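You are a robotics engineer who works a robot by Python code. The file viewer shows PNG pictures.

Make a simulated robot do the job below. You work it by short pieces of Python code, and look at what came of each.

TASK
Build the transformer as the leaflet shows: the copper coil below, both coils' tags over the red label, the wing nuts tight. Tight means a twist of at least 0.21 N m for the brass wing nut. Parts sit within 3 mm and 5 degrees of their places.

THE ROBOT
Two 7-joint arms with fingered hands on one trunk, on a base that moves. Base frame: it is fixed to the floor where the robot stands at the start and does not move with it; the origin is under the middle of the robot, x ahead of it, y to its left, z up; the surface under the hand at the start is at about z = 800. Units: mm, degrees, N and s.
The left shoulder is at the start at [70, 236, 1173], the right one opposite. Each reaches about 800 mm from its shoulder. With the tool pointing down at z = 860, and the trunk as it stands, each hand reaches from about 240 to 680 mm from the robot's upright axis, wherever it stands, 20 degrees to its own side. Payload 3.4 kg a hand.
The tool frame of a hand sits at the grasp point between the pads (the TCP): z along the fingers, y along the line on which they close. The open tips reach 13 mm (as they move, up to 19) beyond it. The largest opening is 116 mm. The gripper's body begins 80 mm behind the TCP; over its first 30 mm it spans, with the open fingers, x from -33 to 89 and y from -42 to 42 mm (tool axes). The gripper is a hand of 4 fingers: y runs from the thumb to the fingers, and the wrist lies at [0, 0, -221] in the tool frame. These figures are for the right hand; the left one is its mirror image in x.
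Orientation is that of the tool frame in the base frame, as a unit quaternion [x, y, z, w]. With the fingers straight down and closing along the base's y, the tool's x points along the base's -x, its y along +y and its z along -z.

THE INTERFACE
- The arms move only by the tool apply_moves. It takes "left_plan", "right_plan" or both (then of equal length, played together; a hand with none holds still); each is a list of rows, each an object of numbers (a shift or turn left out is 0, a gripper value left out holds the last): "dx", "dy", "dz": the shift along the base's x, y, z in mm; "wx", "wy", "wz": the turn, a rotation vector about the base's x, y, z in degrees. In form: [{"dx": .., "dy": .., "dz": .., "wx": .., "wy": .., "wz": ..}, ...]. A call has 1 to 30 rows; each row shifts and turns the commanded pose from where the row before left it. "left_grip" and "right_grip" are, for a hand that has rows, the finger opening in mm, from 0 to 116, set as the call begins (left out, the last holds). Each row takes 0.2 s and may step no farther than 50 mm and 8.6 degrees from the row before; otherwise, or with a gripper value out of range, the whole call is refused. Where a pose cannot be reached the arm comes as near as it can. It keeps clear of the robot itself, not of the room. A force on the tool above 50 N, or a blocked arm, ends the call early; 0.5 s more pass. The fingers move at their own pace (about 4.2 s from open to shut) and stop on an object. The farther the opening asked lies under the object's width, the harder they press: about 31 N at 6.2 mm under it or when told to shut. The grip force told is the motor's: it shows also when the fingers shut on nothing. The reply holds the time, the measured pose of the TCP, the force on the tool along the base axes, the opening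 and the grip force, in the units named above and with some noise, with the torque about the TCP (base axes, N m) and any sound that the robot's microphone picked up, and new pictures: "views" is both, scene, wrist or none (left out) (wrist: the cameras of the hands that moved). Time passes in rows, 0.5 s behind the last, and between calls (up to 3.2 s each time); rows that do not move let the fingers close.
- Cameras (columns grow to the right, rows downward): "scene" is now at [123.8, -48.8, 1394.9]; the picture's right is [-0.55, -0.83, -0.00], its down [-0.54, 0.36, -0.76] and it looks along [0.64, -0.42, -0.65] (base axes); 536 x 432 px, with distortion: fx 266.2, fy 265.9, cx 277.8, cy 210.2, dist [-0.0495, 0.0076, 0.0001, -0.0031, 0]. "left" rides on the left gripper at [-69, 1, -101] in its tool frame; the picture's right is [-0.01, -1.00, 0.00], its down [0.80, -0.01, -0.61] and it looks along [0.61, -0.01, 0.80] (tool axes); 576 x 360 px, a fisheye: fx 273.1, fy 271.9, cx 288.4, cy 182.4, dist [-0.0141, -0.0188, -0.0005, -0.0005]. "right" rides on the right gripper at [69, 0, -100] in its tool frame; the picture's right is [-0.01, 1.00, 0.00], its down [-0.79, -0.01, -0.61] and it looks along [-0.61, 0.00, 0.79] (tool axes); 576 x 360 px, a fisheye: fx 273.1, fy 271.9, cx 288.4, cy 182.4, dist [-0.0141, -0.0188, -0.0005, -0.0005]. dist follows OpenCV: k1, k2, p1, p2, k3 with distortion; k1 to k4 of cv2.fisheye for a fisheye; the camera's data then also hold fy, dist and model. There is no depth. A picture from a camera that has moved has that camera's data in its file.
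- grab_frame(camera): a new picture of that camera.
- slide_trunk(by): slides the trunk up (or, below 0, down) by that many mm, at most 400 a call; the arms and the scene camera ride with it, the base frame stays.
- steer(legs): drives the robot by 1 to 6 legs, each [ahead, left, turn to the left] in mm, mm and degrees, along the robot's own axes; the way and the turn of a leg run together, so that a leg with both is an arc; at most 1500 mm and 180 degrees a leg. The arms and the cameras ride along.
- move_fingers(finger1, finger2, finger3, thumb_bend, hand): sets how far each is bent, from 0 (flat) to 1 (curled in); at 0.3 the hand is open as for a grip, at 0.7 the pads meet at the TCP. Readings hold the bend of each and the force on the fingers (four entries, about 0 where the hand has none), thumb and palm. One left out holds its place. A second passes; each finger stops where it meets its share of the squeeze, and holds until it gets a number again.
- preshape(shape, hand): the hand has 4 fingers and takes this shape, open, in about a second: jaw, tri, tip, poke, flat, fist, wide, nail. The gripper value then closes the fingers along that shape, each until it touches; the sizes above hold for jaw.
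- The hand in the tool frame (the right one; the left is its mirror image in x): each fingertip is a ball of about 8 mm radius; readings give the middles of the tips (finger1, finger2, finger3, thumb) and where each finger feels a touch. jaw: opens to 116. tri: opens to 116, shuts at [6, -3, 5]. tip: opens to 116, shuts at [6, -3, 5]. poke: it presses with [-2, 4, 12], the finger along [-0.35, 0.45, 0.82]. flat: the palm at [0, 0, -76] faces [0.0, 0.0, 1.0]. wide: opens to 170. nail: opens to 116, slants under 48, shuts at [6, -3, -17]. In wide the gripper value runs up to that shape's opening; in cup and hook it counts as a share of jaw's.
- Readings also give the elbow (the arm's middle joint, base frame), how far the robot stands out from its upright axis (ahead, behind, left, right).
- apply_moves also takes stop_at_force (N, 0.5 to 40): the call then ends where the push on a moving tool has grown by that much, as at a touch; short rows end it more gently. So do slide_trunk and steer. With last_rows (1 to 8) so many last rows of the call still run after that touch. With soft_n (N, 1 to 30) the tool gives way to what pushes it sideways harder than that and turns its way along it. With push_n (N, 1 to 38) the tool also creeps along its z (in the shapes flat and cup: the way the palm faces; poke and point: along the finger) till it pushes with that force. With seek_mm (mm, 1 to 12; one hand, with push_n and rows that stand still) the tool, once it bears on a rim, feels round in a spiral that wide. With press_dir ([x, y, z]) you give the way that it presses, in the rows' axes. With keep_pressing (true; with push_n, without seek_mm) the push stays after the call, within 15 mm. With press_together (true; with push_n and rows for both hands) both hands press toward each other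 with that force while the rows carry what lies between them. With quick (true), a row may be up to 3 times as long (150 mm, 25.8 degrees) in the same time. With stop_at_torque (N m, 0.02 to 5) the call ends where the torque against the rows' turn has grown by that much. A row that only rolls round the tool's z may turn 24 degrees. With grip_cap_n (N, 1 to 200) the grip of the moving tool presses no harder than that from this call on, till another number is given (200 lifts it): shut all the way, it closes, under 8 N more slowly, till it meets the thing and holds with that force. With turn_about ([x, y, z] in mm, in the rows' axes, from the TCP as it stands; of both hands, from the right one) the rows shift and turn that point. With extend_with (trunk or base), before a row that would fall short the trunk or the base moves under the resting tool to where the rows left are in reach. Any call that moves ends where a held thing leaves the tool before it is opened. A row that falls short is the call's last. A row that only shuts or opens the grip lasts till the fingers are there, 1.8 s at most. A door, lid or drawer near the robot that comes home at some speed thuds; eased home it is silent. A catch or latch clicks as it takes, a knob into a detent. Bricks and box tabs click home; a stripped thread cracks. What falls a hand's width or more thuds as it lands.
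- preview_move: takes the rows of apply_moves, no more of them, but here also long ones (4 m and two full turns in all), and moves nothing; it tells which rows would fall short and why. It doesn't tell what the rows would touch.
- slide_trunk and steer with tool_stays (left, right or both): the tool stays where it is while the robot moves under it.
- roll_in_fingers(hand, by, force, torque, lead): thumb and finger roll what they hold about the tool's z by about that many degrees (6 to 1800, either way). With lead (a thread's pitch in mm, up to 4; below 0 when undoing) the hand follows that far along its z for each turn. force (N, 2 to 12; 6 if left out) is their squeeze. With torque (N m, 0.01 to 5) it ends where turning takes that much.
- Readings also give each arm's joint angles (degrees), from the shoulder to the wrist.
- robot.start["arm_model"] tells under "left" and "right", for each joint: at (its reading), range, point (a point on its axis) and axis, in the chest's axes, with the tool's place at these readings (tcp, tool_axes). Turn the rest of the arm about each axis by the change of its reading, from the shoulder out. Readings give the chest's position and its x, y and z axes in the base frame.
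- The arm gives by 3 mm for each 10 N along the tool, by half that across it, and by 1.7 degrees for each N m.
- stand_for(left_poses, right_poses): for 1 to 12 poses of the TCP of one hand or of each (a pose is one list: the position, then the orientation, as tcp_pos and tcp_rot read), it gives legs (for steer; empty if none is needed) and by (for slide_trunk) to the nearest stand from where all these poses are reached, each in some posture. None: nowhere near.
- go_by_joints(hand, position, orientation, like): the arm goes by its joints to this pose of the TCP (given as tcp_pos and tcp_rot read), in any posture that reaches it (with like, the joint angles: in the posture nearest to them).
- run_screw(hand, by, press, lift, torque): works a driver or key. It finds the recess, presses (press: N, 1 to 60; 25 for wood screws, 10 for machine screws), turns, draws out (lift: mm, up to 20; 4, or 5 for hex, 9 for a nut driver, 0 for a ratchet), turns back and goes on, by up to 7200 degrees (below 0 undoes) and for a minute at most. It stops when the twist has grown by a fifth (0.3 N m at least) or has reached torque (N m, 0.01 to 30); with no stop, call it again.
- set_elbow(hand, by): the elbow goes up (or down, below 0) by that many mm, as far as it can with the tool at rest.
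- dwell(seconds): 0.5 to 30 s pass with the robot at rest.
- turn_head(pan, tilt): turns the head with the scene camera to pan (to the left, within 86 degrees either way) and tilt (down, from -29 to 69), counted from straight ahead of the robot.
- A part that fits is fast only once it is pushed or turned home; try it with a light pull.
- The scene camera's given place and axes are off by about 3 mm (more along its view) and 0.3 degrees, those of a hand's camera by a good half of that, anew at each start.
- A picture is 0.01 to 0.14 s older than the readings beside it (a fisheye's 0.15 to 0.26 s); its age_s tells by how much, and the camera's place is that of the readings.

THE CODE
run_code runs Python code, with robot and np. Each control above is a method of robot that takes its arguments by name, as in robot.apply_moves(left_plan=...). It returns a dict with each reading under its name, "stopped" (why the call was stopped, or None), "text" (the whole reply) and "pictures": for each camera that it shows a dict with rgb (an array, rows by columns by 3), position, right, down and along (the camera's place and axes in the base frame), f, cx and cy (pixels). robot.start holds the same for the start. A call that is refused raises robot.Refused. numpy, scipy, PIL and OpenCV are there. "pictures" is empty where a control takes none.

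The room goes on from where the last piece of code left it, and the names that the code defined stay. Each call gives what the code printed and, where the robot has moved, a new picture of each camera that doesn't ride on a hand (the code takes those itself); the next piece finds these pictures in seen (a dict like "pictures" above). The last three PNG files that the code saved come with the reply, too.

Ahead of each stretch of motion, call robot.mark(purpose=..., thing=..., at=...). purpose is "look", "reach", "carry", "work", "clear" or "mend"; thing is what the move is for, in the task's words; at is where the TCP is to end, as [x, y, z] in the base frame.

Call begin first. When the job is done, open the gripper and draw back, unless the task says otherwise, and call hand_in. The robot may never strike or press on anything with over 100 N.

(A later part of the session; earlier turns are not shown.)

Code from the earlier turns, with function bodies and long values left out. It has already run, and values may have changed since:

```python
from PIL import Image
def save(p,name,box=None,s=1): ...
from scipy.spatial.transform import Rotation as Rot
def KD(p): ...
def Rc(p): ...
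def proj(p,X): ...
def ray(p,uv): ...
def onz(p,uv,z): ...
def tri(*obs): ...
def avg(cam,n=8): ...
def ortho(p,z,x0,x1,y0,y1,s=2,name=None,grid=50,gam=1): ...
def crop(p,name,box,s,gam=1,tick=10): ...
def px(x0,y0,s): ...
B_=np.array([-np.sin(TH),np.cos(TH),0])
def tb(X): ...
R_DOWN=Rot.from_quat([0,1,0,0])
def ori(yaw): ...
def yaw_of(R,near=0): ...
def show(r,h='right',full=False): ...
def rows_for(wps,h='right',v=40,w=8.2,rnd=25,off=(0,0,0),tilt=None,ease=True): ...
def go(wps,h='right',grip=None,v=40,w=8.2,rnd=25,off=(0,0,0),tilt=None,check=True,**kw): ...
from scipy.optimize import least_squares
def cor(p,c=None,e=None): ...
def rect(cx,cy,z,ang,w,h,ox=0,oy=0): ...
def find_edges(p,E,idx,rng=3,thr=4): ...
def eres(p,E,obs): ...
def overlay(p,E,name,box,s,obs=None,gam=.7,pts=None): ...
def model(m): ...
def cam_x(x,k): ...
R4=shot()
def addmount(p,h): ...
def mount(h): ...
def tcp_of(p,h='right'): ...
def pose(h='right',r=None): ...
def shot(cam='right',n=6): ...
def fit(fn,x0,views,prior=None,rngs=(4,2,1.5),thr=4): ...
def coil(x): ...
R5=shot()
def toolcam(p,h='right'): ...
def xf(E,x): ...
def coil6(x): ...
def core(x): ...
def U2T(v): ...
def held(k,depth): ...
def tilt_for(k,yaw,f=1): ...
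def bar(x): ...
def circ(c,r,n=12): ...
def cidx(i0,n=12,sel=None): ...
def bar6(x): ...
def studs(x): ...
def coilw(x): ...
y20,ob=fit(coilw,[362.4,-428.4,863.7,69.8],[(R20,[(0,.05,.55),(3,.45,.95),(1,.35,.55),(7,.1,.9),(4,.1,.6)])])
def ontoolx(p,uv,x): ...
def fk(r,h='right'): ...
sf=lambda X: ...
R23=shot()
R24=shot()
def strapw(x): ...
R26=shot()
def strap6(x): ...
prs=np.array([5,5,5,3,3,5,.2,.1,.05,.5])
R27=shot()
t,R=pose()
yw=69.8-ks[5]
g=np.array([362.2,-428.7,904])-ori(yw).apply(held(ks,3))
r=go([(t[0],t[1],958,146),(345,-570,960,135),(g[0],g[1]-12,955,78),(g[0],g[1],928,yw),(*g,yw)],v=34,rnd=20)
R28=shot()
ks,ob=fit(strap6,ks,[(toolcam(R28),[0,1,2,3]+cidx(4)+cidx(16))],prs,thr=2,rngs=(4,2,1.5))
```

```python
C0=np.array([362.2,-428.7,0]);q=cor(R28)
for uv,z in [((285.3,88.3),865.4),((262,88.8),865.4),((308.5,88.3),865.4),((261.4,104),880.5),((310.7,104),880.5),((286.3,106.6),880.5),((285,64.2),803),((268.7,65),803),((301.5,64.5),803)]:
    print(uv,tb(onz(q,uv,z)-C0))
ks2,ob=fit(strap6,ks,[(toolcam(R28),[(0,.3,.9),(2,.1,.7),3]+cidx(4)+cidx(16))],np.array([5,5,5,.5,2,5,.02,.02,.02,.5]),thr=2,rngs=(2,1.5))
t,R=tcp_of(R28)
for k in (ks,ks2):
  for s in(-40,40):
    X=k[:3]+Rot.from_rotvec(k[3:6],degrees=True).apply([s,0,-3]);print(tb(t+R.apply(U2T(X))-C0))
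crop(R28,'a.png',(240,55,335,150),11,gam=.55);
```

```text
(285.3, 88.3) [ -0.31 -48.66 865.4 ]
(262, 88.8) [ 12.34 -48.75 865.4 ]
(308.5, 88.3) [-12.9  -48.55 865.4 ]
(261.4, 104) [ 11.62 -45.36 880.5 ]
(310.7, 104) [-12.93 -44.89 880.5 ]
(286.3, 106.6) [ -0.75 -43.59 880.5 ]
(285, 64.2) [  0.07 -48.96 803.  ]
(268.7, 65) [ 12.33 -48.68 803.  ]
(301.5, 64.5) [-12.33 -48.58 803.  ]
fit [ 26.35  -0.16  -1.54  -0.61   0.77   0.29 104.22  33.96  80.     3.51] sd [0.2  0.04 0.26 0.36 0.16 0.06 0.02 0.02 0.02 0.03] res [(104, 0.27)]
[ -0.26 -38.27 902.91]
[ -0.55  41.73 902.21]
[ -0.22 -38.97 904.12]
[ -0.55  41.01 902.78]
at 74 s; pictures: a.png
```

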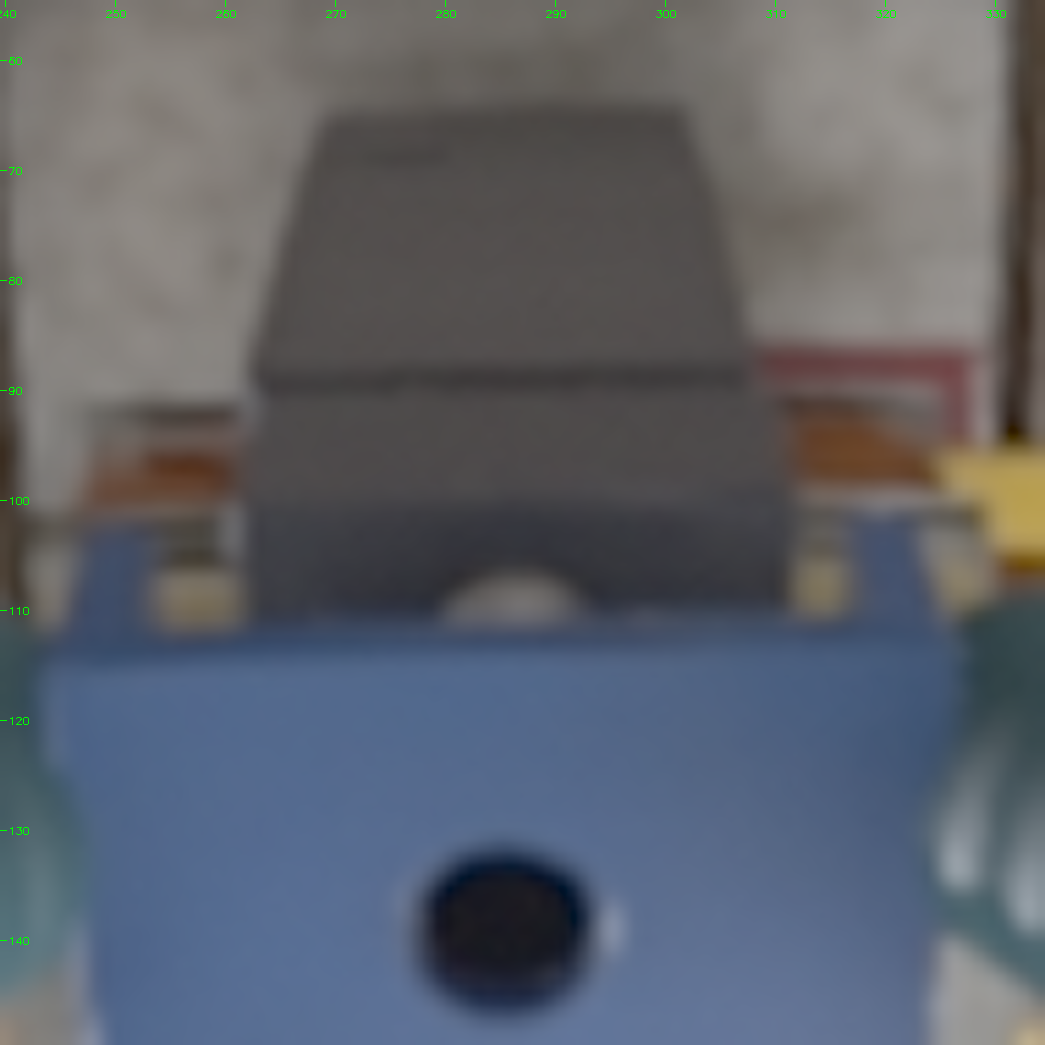

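```python
d=-B_*1.7
r=robot.apply_moves(right_plan=[dict(dx=d[0],dy=d[1],dz=-1),dict(dz=-1.5),dict(dz=-2),dict(dz=-2),dict(dz=-2.5)]+[dict(dz=-4)]*3+[dict(dz=-2)]*3,stop_at_force=4);show(r)
R29=shot()
ks3,ob=fit(strap6,ks2,[(toolcam(R29),[(0,.3,.9),(2,.1,.7),3,1]+cidx(4)+cidx(16))],np.array([5,5,5,.5,2,5,.02,.02,.02,.5]),thr=2,rngs=(4,2,1.5))
crop(R29,'a.png',(0,0,576,360),2,gam=.7,tick=50);
```

```text
t 76.7 stop stopped in row 11 (right hand): the force on the tool changed by as much as was asked; the commanded pose now lies on the row's line, as far along as the tool got pos [ 353.24 -454.17  884.74] yaw 69.8 z [-0.0011, 0.0013, -1.0] F [-0.4, 0.7, -0.4] T [0.08, 0.01, 0.0] w 34.1 g 16.0
  tips [[18.8, 21.0, 2.6], [-18.8, 21.8, 4.1], [-19.2, -21.6, 4.2], [17.5, -23.6, 2.9]] ff [12.2, 13.5, 13.5, 0.1, 11.9, 0.0] bend [0.61, 0.61, 0.61, 0.58] q [23.5, 102.4, -43.0, 114.5, -87.2, 68.1, 37.3]
   {'right_touch': [[19.0, 16.1, 2.6], [-18.9, 17.8, 3.9], [-19.2, -16.3, 4.4], [17.3, -16.8, 2.5]], "right joints allow a turn about the tool's z of": [130.0, -210.0], 'stopped in row 11 (right hand)': "the force on the tool changed by as much as was asked; the commanded pose now lies on the row's line, as far along as the tool got"}
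fit [ 26.21   0.25  -0.76  -1.63   0.59   0.83 104.25  33.96  79.84   2.91] sd [0.2  0.04 0.27 0.6  0.2  0.07 0.05 0.02 0.16 0.04] res [(115, 0.42)]
at 77 s; pictures: scene, a.png
```

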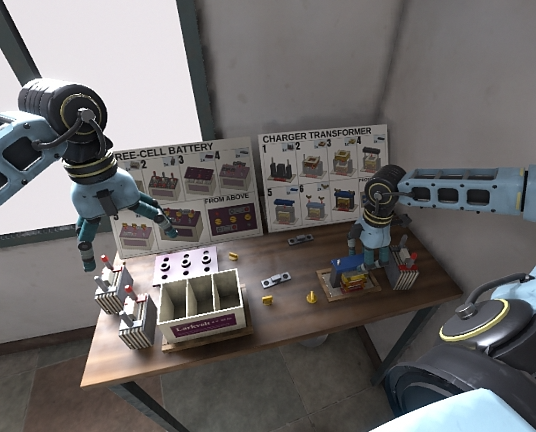

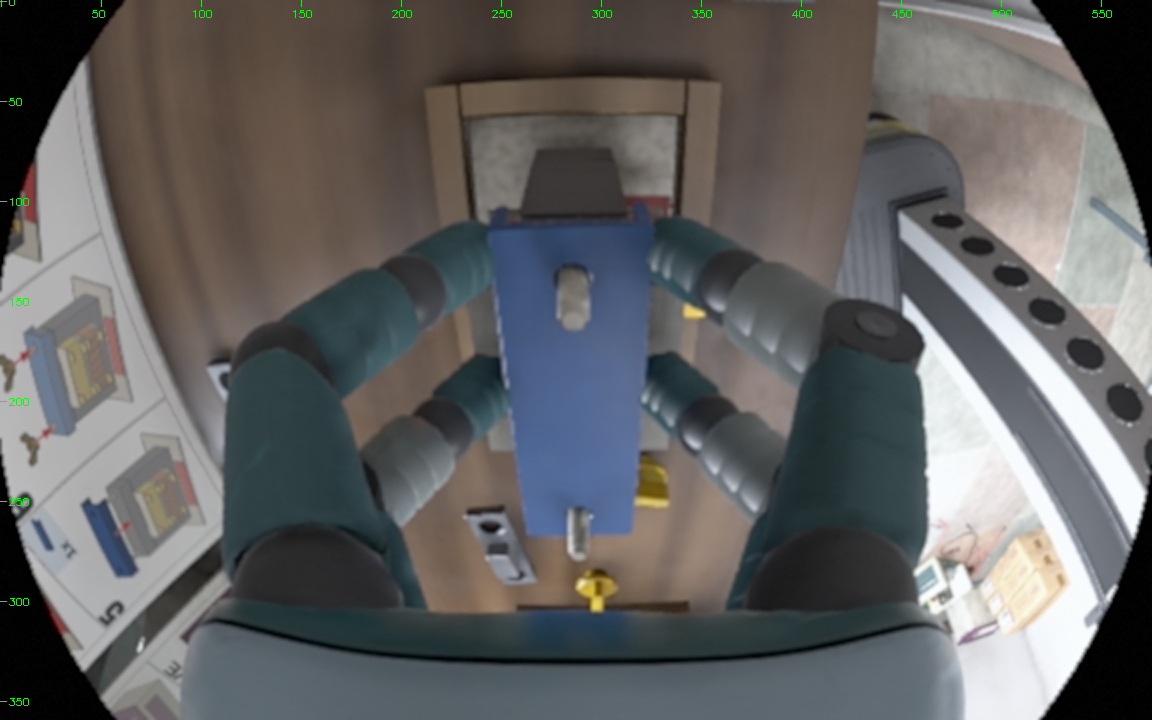

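```python
N0=np.array([378.5,-611,806])
ims=[];BX={}
for n,p in [('24',R24),('27',R27),('26',R26),('23',R23),('5',R5),('4',R4)]:
    u=np.round(proj(cor(p),N0)).astype(int);box=(u[0]-28,u[1]-28,u[0]+28,u[1]+28);BX[n]=(p,box)
    ims.append(crop(p,None,box,8,gam=.6));print(n,box)
Image.fromarray(np.vstack([np.hstack(ims[:3]),np.hstack(ims[3:])])).save('a.png')
```

```text
24 (np.int64(172), np.int64(53), np.int64(228), np.int64(109))
27 (np.int64(134), np.int64(91), np.int64(190), np.int64(147))
26 (np.int64(122), np.int64(106), np.int64(178), np.int64(162))
23 (np.int64(333), np.int64(227), np.int64(389), np.int64(283))
5 (np.int64(457), np.int64(217), np.int64(513), np.int64(273))
4 (np.int64(465), np.int64(179), np.int64(521), np.int64(235))
at 77 s; pictures: a.png
```

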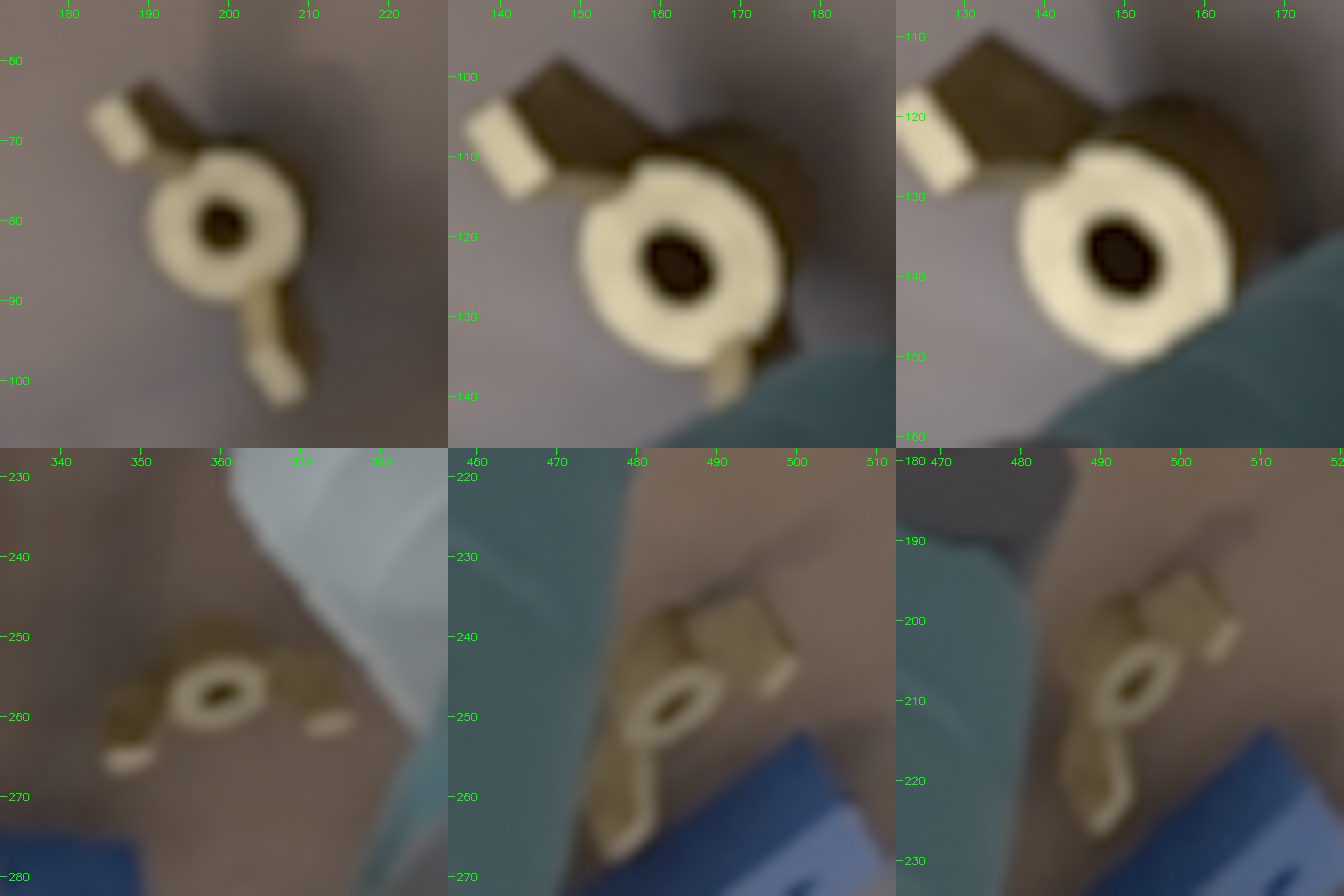

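```python
def pp(n,X,Y):
    b=BX[n][1]; return np.array([b[0]+(X%448)/8-.5,b[1]+(Y%448)/8-.5])
hub={'24':(222,227),'27':(676,265),'26':(1122,257),'23':(219,694),'5':(672,706),'4':(1136,683)}
X,e=tri(*[(cor(BX[n][0]),pp(n,*hub[n])) for n in hub]);print(X,e);NH=X
def nut(x,hh=8,R=7,r1=11,r2=16,ht=8,hl=0,th=3):
    E=circ([0,0,0],R)+circ([0,0,0],2.5)
    for s in(1,-1): E+=rect(s*(r1+r2)/2,0,ht,0,r2-r1,th)
    E+=circ([0,0,-hh],R)
    for s in(1,-1):
        for y in(th/2,-th/2):
            Pn=[np.array([s*a,y,b]) for a,b in[(R-1,0),(r1,ht),(r2,ht),(r2,hl),(R,-hh+2)]]
            E+=[(Pn[i],Pn[i+1]) for i in range(4)]
    return xf(E,x)
ob=[('24','A',(119,130)),('27','A',(508,150)),('26','A',(930,140)),('23','A',(328,723)),('5','A',(781,675)),('4','A',(1221,640)),('24','B',(275,374)),('23','B',(129,759)),('5','B',(623,842)),('4','B',(1108,812)),
('24','L',(148,81)),('27','L',(560,56)),('26','L',(991,33)),('5','L',(750,597)),('27','O',(500,98)),('24','O',(118,93)),('26','O',(918,88)),('27','I',(552,172)),('26','I',(976,165)),('27','O2',(465,126))]
def f(x):
    a=np.radians(x[0]);u=np.array([np.cos(a),np.sin(a),0]);v=np.array([-np.sin(a),np.cos(a),0]);z=np.array([0,0,1.]);r=[]
    for n,k,q in ob:
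        p=cor(BX[n][0]);sg=np.sign((p['position']-NH)@v)
        d={'A':u*(x[1]+x[2])/2+z*x[3],'B':-u*(x[1]+x[2])/2+z*x[3],'L':u*x[4]+z*x[5]+sg*v*x[6]/2,'O':u*x[2]+z*x[3]+sg*v*x[6]/2,'O2':u*x[2]+z*x[3]-sg*v*x[6]/2,'I':u*x[1]+z*x[3]+sg*v*x[6]/2}[k]
        r+=list(proj(p,NH+d)-proj(p,NH)-(pp(n,*q)-pp(n,*hub[n])))
    return r
so=least_squares(f,[0,11,16,8,16,0,3]);print(so.x,np.std(so.fun));nx=so.x
ims=[]
for n in hub:
    p,box=BX[n];c=onz(cor(p),pp(n,*hub[n]),NH[2])
    ims.append(overlay(cor(p),nut(np.array([*c,0,0,nx[0]]),8,7,nx[1],nx[2],nx[3],nx[5],nx[6]),None,np.array(box),8,gam=.6))
Image.fromarray(np.vstack([np.hstack(ims[:3]),np.hstack(ims[3:])])).save('a.png')
```

```text
[ 377.8  -611.19  808.33] [array([0.3, 1.9]), array([-0.2, -2.1]), array([-0.2, -0.2]), array([0.5, 0. ]), array([ 1. , -1.7]), array([-0.8,  1.7])]
[-9.43 10.76 16.51  8.01 16.06 -0.34  3.26] 0.23909043170579478
at 77 s; pictures: a.png
```

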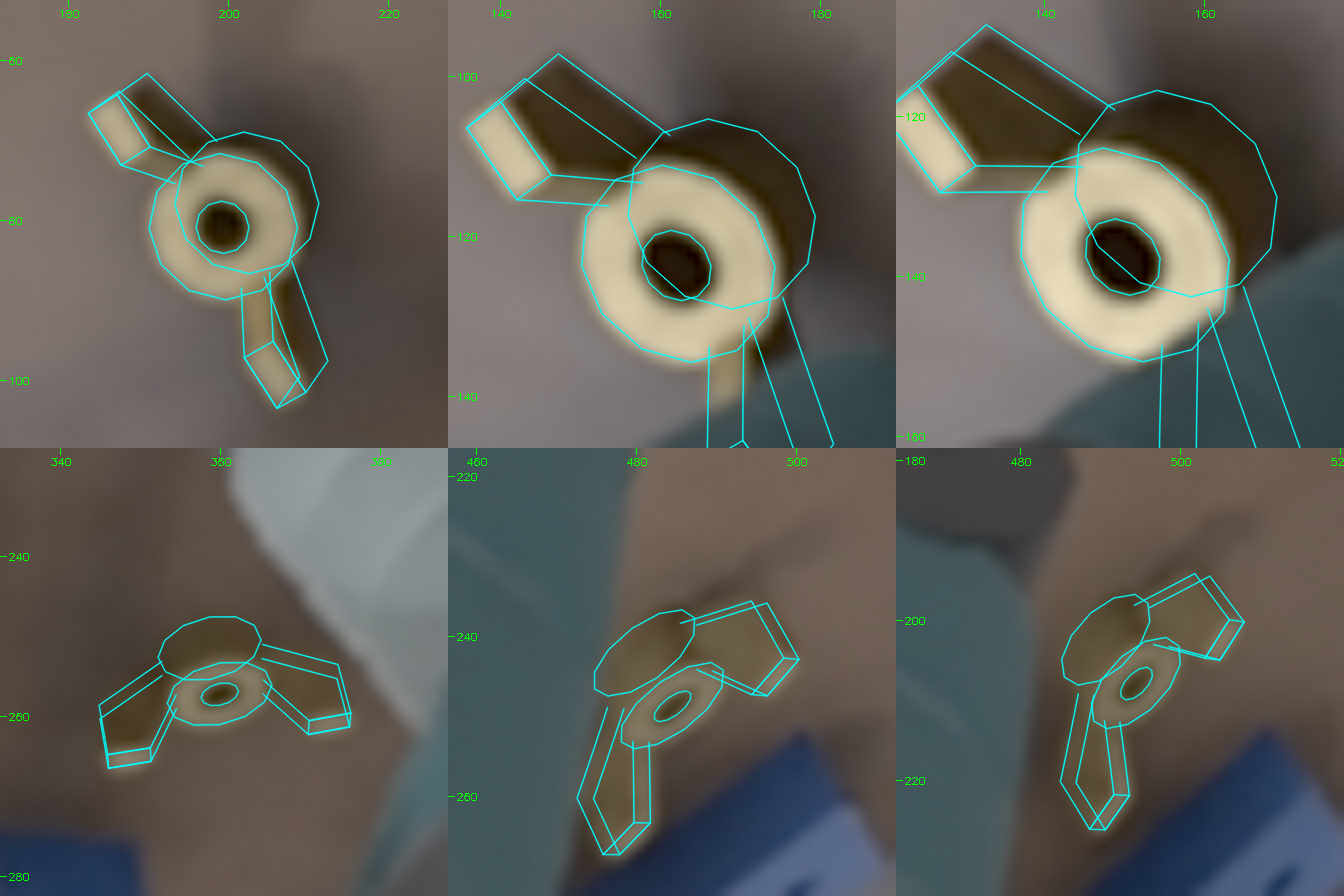

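```python
robot.mark(purpose='clear',thing='blue strap',at=[353,-454,885])
show(robot.apply_moves(right_plan=[{}],right_grip=46))
R30=shot()
robot.mark(purpose='reach',thing='brass wing nut',at=[377.8,-611.2,816])
t,R=pose()
r=go([(t[0]+1,t[1],930,70),(392,-535,950,125),(381,-611.5,925,170.6),(379,-611.4,868,170.6)],v=36,rnd=25)
R31=shot()
NP=(8,7.1,10.8,16.3,8,-.3,3.2)
def nutw(x): return nut(np.array([*x[:3],0,0,x[3]]),*NP)
overlay(cor(R31),nutw(np.array([377.8,-611.2,807.8,-9.4]))[:32],'a.png',(190,40,390,240),5,gam=.7);
crop(R30,'b.png',(220,90,360,290),5,gam=.7);
```

```text
t 77.9 stop None pos [ 353.58 -453.56  885.06] yaw 69.7 z [-0.0011, -0.0015, -1.0] F [-0.3, 0.3, 0.2] T [0.03, -0.02, 0.0] w 45.6 g 0.1
  tips [[18.8, 31.2, 5.1], [-18.7, 31.5, 4.8], [-18.9, -30.9, 5.2], [17.7, -31.1, 4.2]] ff [0.1, 0.1, 0.0, 0.1, 0.0, 0.0] bend [0.54, 0.54, 0.54, 0.54] q [23.5, 102.5, -43.0, 114.7, -87.3, 68.0, 37.5]
   {'left_mean force': [-0.14, -0.02, 0.12], 'right_mean force': [0.06, 0.28, 0.23], "right joints allow a turn about the tool's z of": [130.0, -210.0]}
t 81.8 stop None pos [ 378.92 -612.55  867.02] yaw 170.4 z [-0.0002, 0.0035, -1.0] F [-1.0, 0.1, -1.0] T [-0.02, 0.05, -0.03] w 45.6 g 0.1
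  tips [[18.8, 31.2, 5.1], [-18.7, 31.5, 4.8], [-18.9, -30.9, 5.2], [17.7, -31.1, 4.2]] ff [0.1, 0.0, 0.0, 0.0, 0.0, 0.1] bend [0.54, 0.54, 0.54, 0.54] q [22.0, 89.6, -36.8, 75.8, -86.6, 75.5, -94.8]
   {"right joints allow a turn about the tool's z of": [260.0, -70.0]}
at 82 s; pictures: scene, a.png, b.png
```

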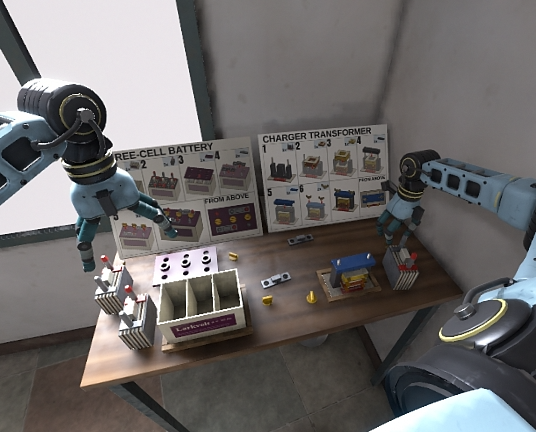

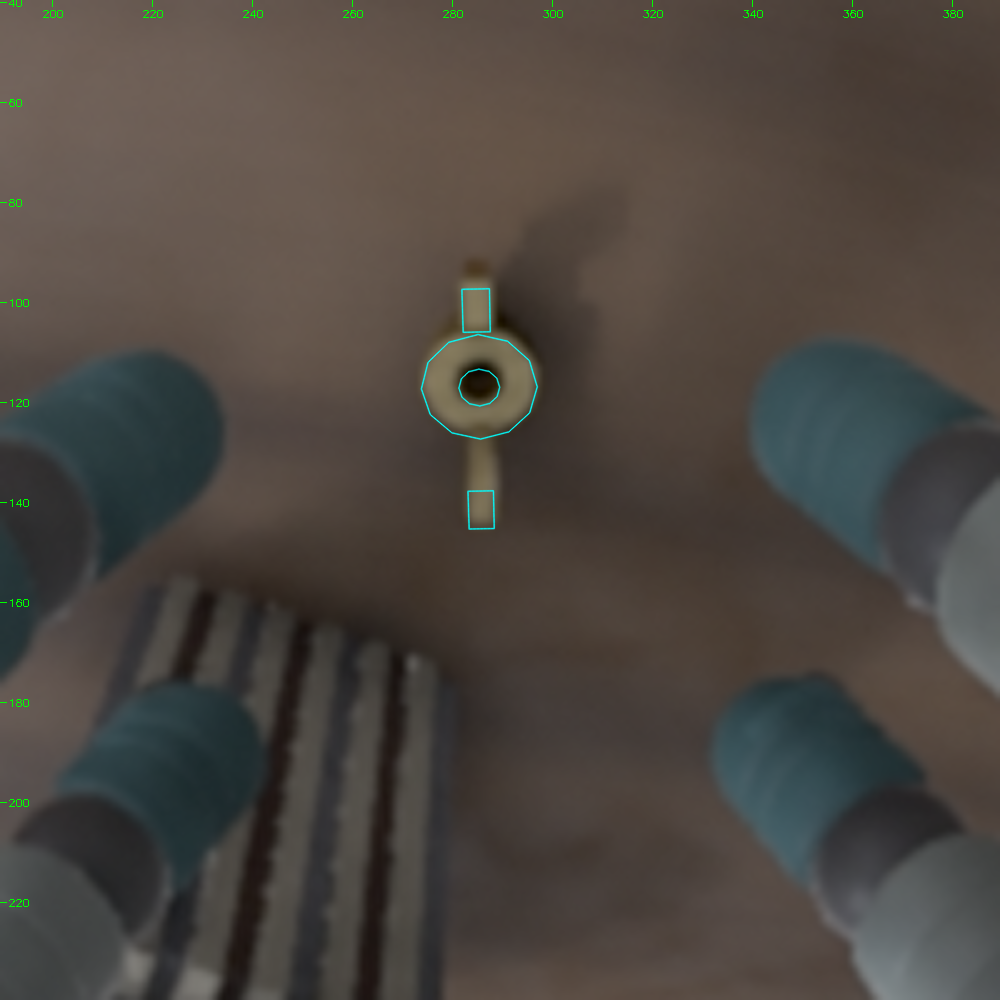

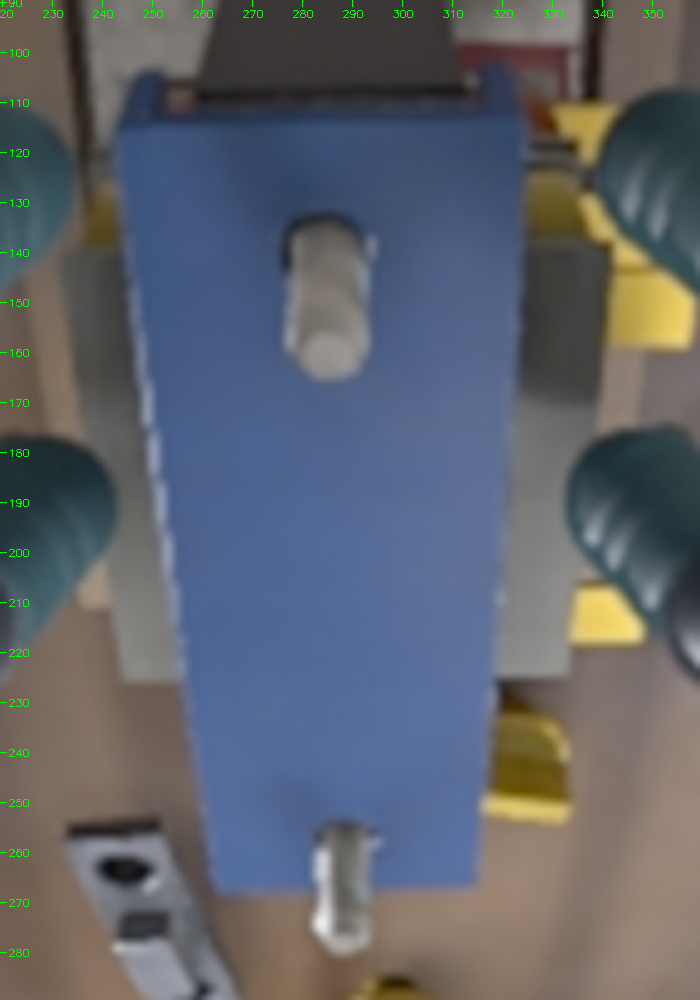

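```python
r=go([(378.6,-611.3,816,170.6)],v=6,grip=14,stop_at_force=4)
R32=shot()
def nut6(x): return nut(x[:6],*NP)
NI=cidx(0,sel=[1,2,3,4,7,8,9,10])+cidx(12)+[24,26,27,28,29,30]
t,R=tcp_of(R32);e=R_DOWN.apply(R.inv().apply(np.array([378.4,-611.3,807.8])-t));print(e)
kn,ob=fit(nut6,np.array([*e,0,0,0]),[(toolcam(R32),NI)],np.array([5,5,.7,.3,.3,5]),thr=2,rngs=(3,2,1.5))
overlay(cor(toolcam(R32)),nut6(kn)[:32],'a.png',(220,90,360,230),7,ob[0],gam=.6);
```

```text
t 84.7 stop None pos [ 378.52 -611.94  815.87] yaw 170.4 z [0.0008, 0.0042, -1.0] F [0.8, 1.0, -0.2] T [0.01, -0.03, 0.03] w 14.7 g 0.0
  tips [[19.3, 14.8, 4.2], [-19.5, 14.3, 5.1], [-18.9, -14.1, 5.3], [17.7, -15.1, 3.9]] ff [0.1, 0.0, 0.0, 0.0, 0.0, 0.0] bend [0.65, 0.65, 0.66, 0.65] q [20.2, 83.8, -38.4, 71.7, -89.8, 71.0, -95.7]
   {"right joints allow a turn about the tool's z of": [260.0, -70.0]}
[ 0.22 -0.58 -8.06]
fit [ 0.71 -0.16 -7.6   0.15 -0.17  0.37] sd [0.26 0.03 0.38 0.26 0.28 0.18] res [(80, 0.25)]
at 85 s; pictures: scene, a.png
```

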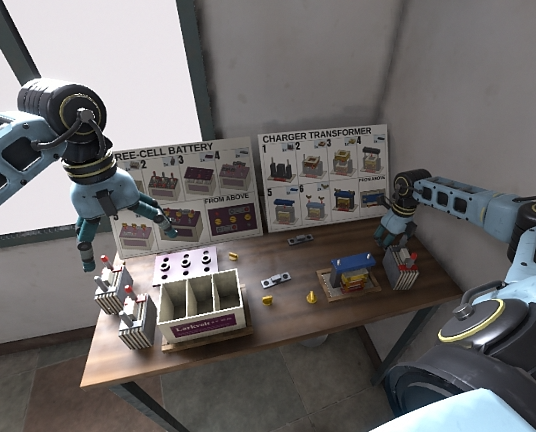

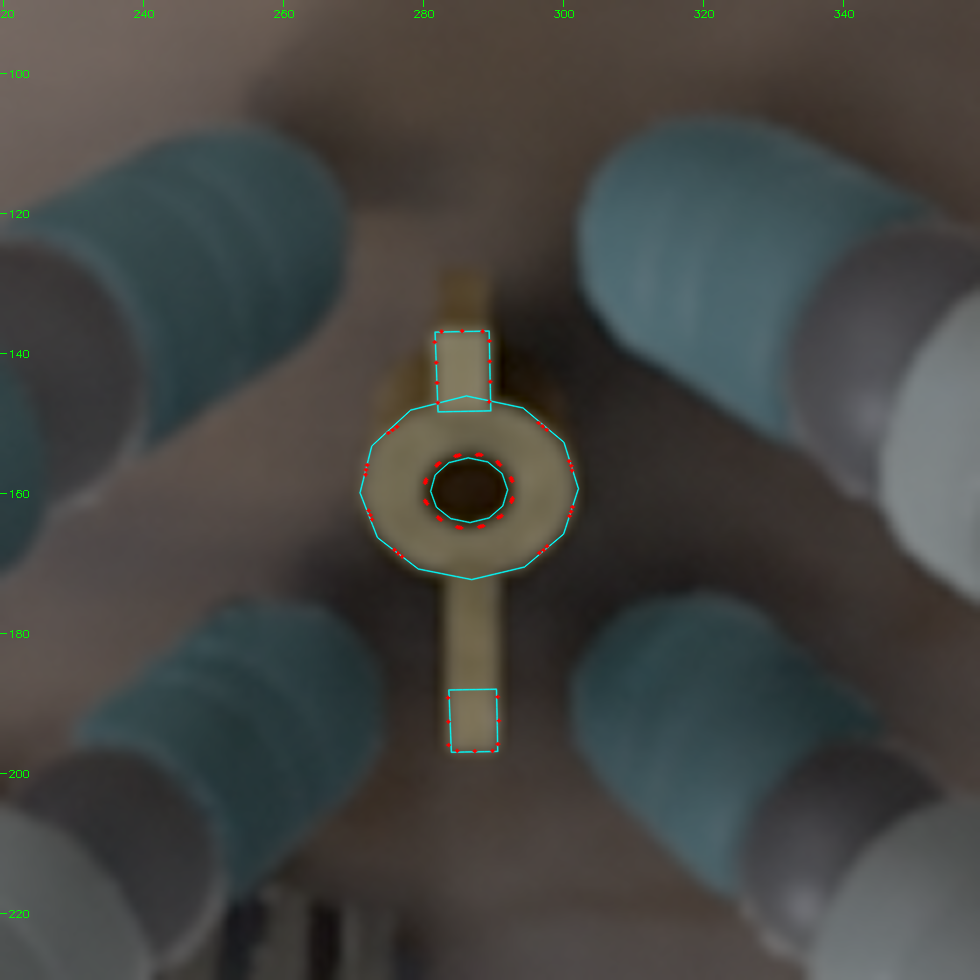

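```python
show(robot.apply_moves(right_plan=[dict(dz=.7,dx=-.6),{},{},{},{}],right_grip=0,grip_cap_n=16))
R33=shot()
kn,ob=fit(nut6,kn,[(toolcam(R33),NI)],np.array([5,5,3,3,3,5]),thr=2,rngs=(4,3,2,1.5))
overlay(cor(toolcam(R33)),nut6(kn)[:32],'a.png',(220,90,360,230),7,ob[0],gam=.6);
```

```text
t 86.7 stop None pos [ 377.33 -611.01  817.13] yaw 170.4 z [-0.0002, 0.0055, -1.0] F [0.9, -0.5, 1.2] T [0.0, 0.02, 0.0] w 0.4 g 11.0
  tips [[18.9, 5.6, 3.9], [-19.7, 7.5, 3.8], [-19.3, -6.7, 4.4], [19.3, -6.1, 2.6]] ff [8.5, 11.1, 11.2, 0.0, 8.0, 0.0] bend [0.71, 0.71, 0.71, 0.73] q [20.1, 84.1, -38.5, 71.9, -89.6, 70.9, -95.7]
   {'left_mean force': [0.27, 0.43, -0.1], 'right_mean force': [-0.14, -0.01, 0.07], 'right_touch': [[15.2, 1.7, 5.1], [-18.0, 2.4, 3.4], [-18.1, -0.8, 4.4], [15.1, -2.1, 2.6]], "right joints allow a turn about the tool's z of": [260.0, -70.0]}
fit [ 0.68  0.22 -7.19 -0.2   1.19  0.19] sd [0.37 0.04 0.55 0.38 0.46 0.2 ] res [(80, 0.52)]
at 87 s; pictures: scene, a.png
```

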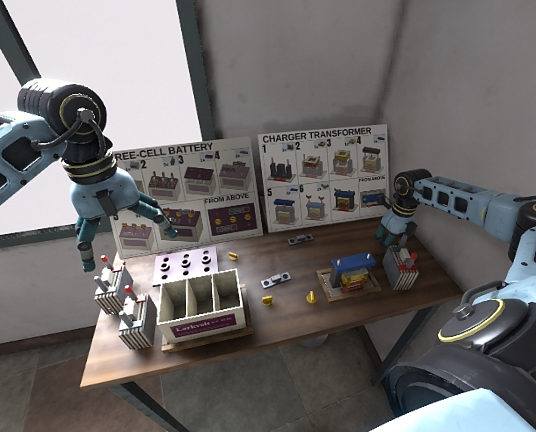

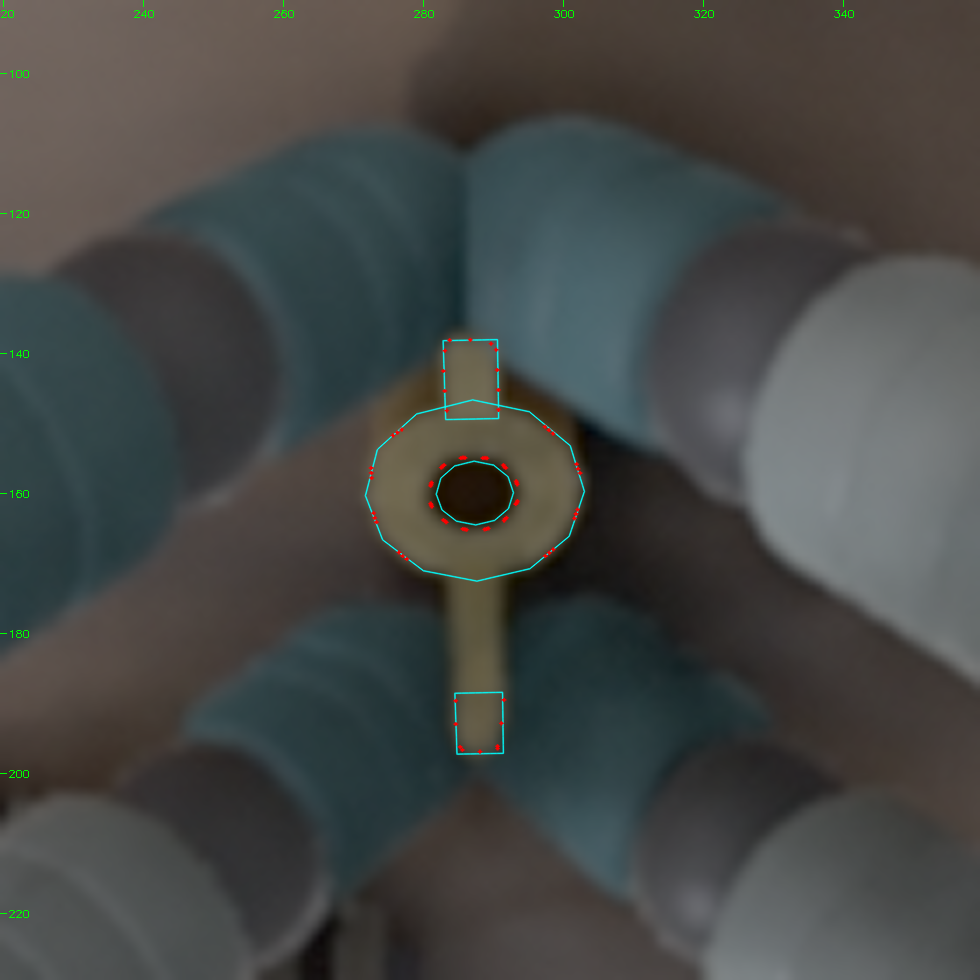

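```python
def strapr(x): return rect(*x[:4],104.1,34)
s30,ob=fit(strapr,[362,-429,883.3,69.8],[(R30,[0,1,2,3])],thr=2)
print('R',tb(onz(cor(R30),(284.8,160.2),898.5)-s30[:3]),'L',tb(onz(cor(R30),(288,277),898.5)-s30[:3]),'Rbase',tb(onz(cor(R30),(284.7,133.8),883.3)-s30[:3]),'Lbase',tb(onz(cor(R30),(287.8,254),883.3)-s30[:3]))
SR=np.array([348.2,-466.2,898.5])
robot.mark(purpose='carry',thing='brass wing nut',at=[348.6,-465,915])
t,R=pose();NO=np.array([-1.2,.2,16]);p=t+R.apply(NO)
r=go([(p[0]+2,p[1],860,170.6),(395,-590,925,180),(385,-510,925,230),(SR[0],SR[1],915,250),(SR[0],SR[1],903,250)],off=NO,v=30,rnd=20)
R34=shot()
kn2,ob=fit(nut6,kn,[(toolcam(R34),NI)],np.array([5,5,3,3,3,5]),thr=2,rngs=(4,3,2,1.5))
overlay(cor(R34),strapr(s30)+studs(np.array([362,-428.7,883.3,69.8,80,15.2,2.9])),'a.png',(190,0,390,230),5,gam=.6);
```

```text
fit [ 363.33 -428.9   884.27   70.19] sd [0.05 0.08 0.13 0.09] res [(45, 0.19)]
R [ -0.11 -38.87  14.23] L [-0.07 41.18 14.23] Rbase [ -0.06 -42.44  -0.97] Lbase [-0.06 38.41 -0.97]
t 90.0 stop None pos [ 348.82 -465.64  920.02] yaw 250.2 z [0.0071, -0.0037, -1.0] F [-0.2, 1.0, -0.6] T [-0.01, 0.04, 0.04] w 0.4 g 11.2
  tips [[19.7, 4.8, 2.9], [-19.5, 6.4, 5.0], [-18.5, -5.9, 4.1], [20.4, -4.6, 2.7]] ff [0.0, 11.5, 11.4, 0.0, 0.0, 0.0] bend [0.72, 0.7, 0.71, 0.73] q [26.8, 107.8, -42.9, 115.5, -81.9, 69.6, -146.3]
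   {'right_touch': [None, [-18.8, 1.4, 6.1], [-17.8, -1.4, 4.3], None], "right joints allow a turn about the tool's z of": [320.0, -20.0]}
fit [ -1.87  -0.84  -1.72 -13.21  -9.43  -1.91] sd [0.51 0.05 0.77 0.67 0.78 0.4 ] res [(63, 0.56)]
at 90 s; pictures: scene, a.png
```

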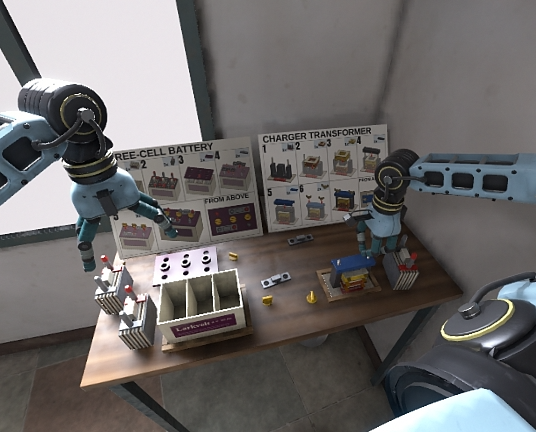

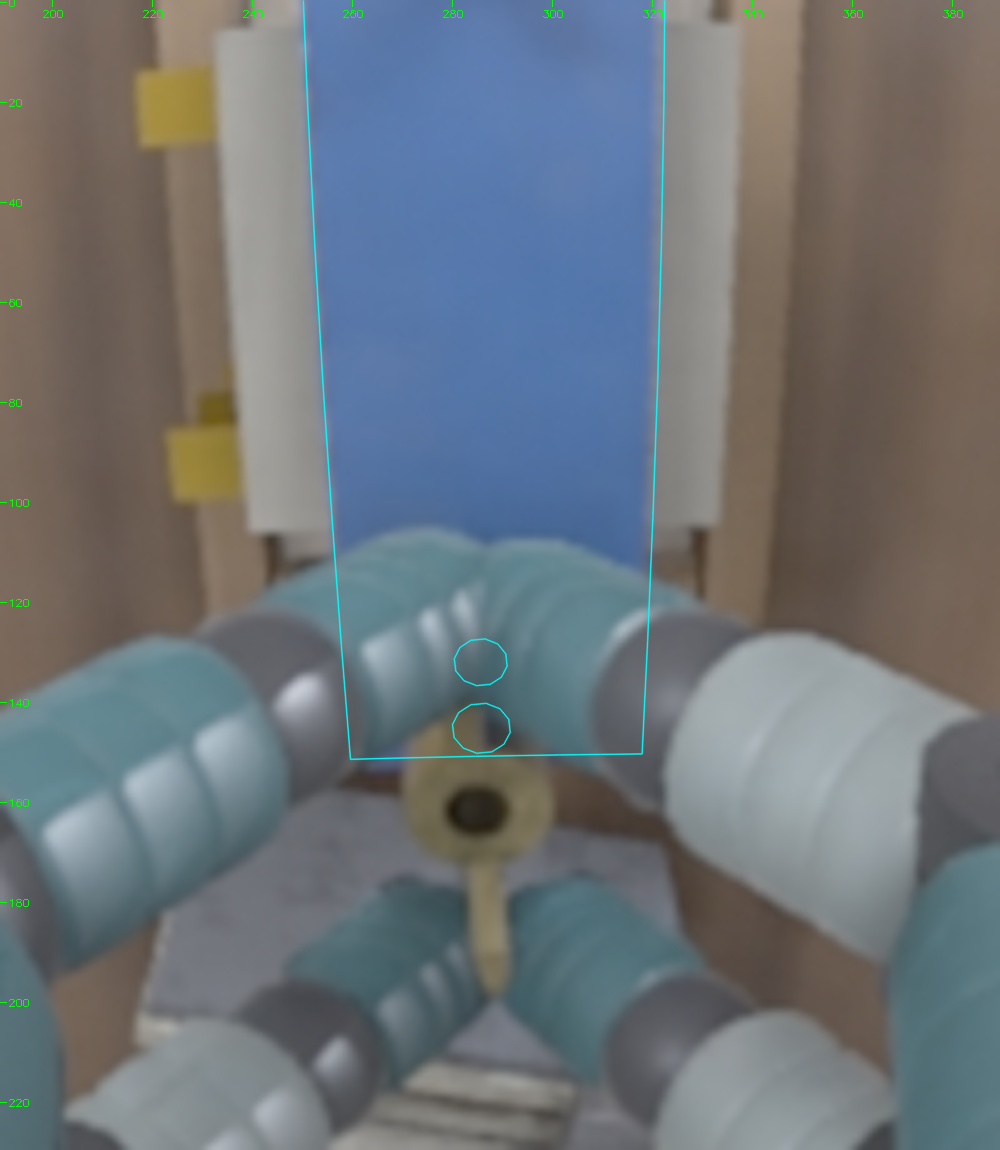

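```python
R34=shot(n=16)
a=crop(R34,None,(255,130,320,210),12,gam=.8)
a=np.clip((a.astype(float)-50)*2.2,0,255).astype(np.uint8);Image.fromarray(a).save('a.png')
S34=shot('scene',12);crop(S34,'b.png',(340,225,400,285),14,gam=.7)
L34=shot('left',12);u=np.round(proj(cor(L34),[348,-466,910])).astype(int);print(u)
crop(L34,'c.png',(u[0]-35,u[1]-35,u[0]+35,u[1]+35),14,gam=.6);
```

```text
[530 199]
at 90 s; pictures: a.png, b.png, c.png
```

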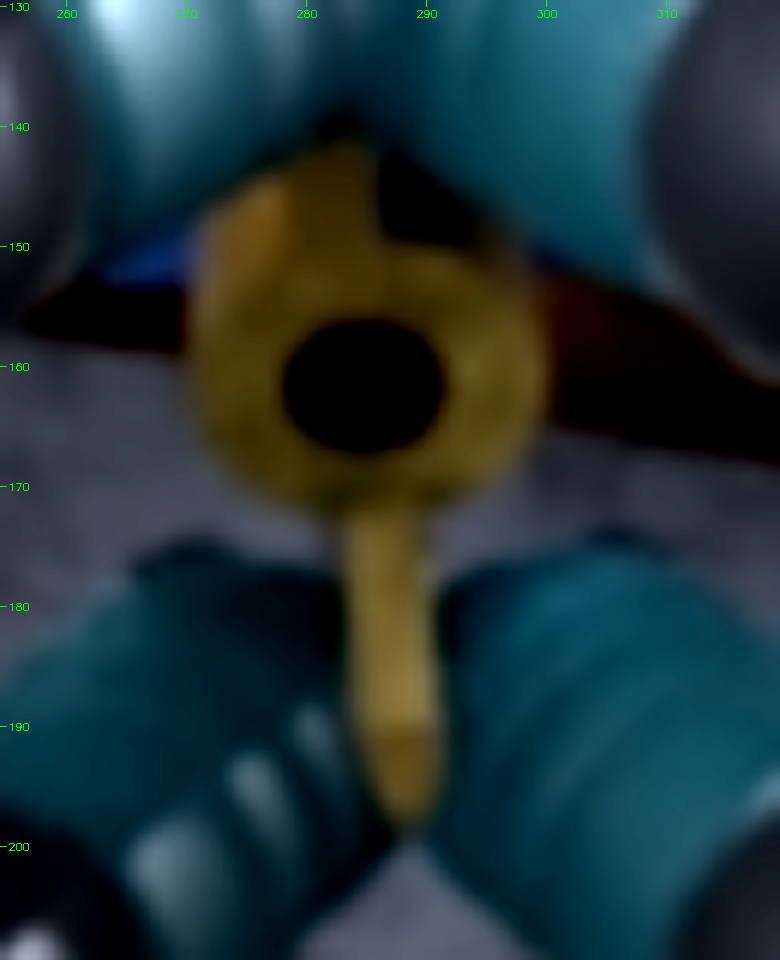

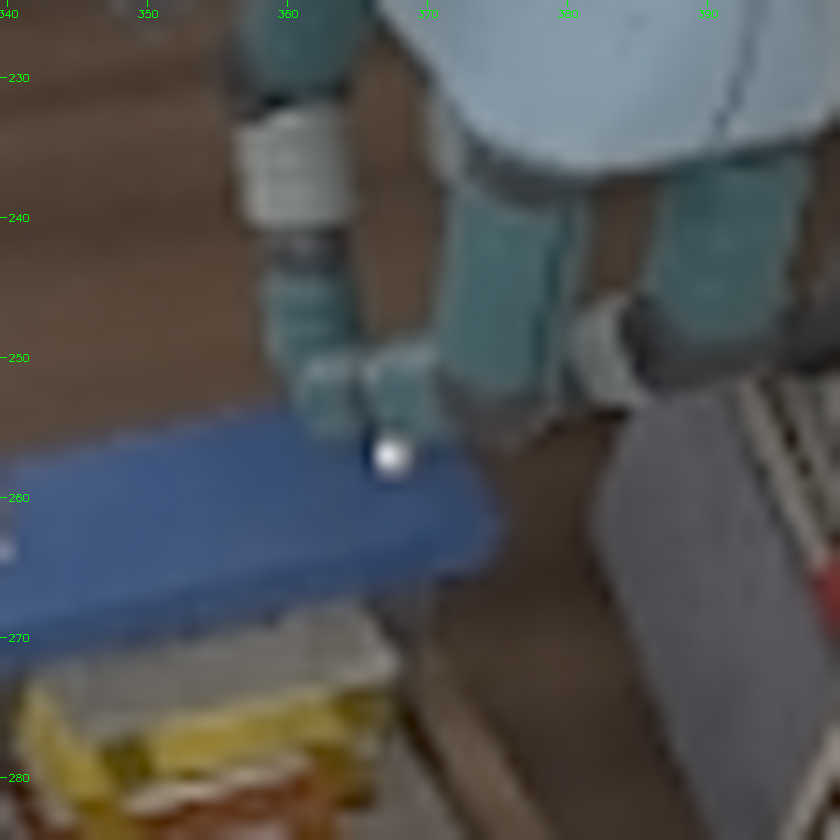

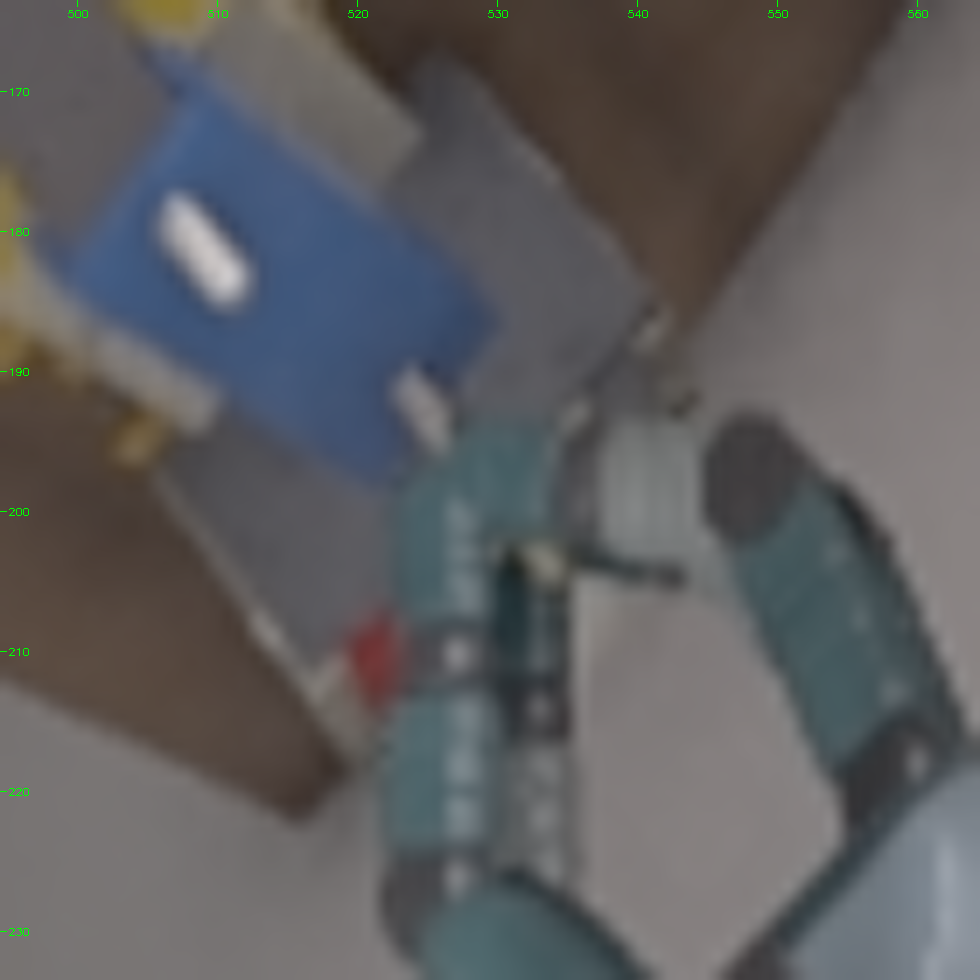

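```python
def nut6(x):
    E=nut(x[:6],*NP); E[12:24]=xf(circ([0,0,0],2.9),x); return E
NP=(8,7.0,10.8,16.3,8,-.3,3.2)
k33,ob=fit(nut6,kn,[(toolcam(R33),NI)],np.array([5,5,3,3,3,5]),thr=2,rngs=(2,1.5))
k32,ob=fit(nut6,kn,[(toolcam(R32),NI)],np.array([5,5,3,3,3,5]),thr=2,rngs=(2,1.5))
NI2=cidx(0,sel=[1,2,3,4,8,9,10])+cidx(12)+[(24,.05,.4),(26,.6,.95),25,(28,.05,.6)]
kn2,ob=fit(nut6,np.array([2.7,-.9,-8.3,0,3,4]),[(toolcam(R34),NI2)],np.array([5,5,3,8,8,8]),thr=1,rngs=(2.5,2,1.5))
a=overlay(cor(toolcam(R34)),nut6(kn2),None,(255,130,320,210),9,ob[0],gam=.7)
b=crop(R34,None,(255,130,320,210),9,gam=.7)
Image.fromarray(np.hstack([a,b])).save('a.png')
```

```text
fit [ 0.13  0.2  -6.27 -0.41  1.58  0.16] sd [0.35 0.03 0.54 0.37 0.44 0.21] res [(80, 0.12)]
fit [ 0.27 -0.15 -6.83  0.2   0.03  0.39] sd [0.32 0.03 0.49 0.34 0.39 0.18] res [(80, 0.1)]
fit [ 0.64 -0.82 -5.58 -0.12  3.42  3.45] sd [0.45 0.03 0.68 0.52 1.39 0.33] res [(67, 0.23)]
at 90 s; pictures: a.png
```

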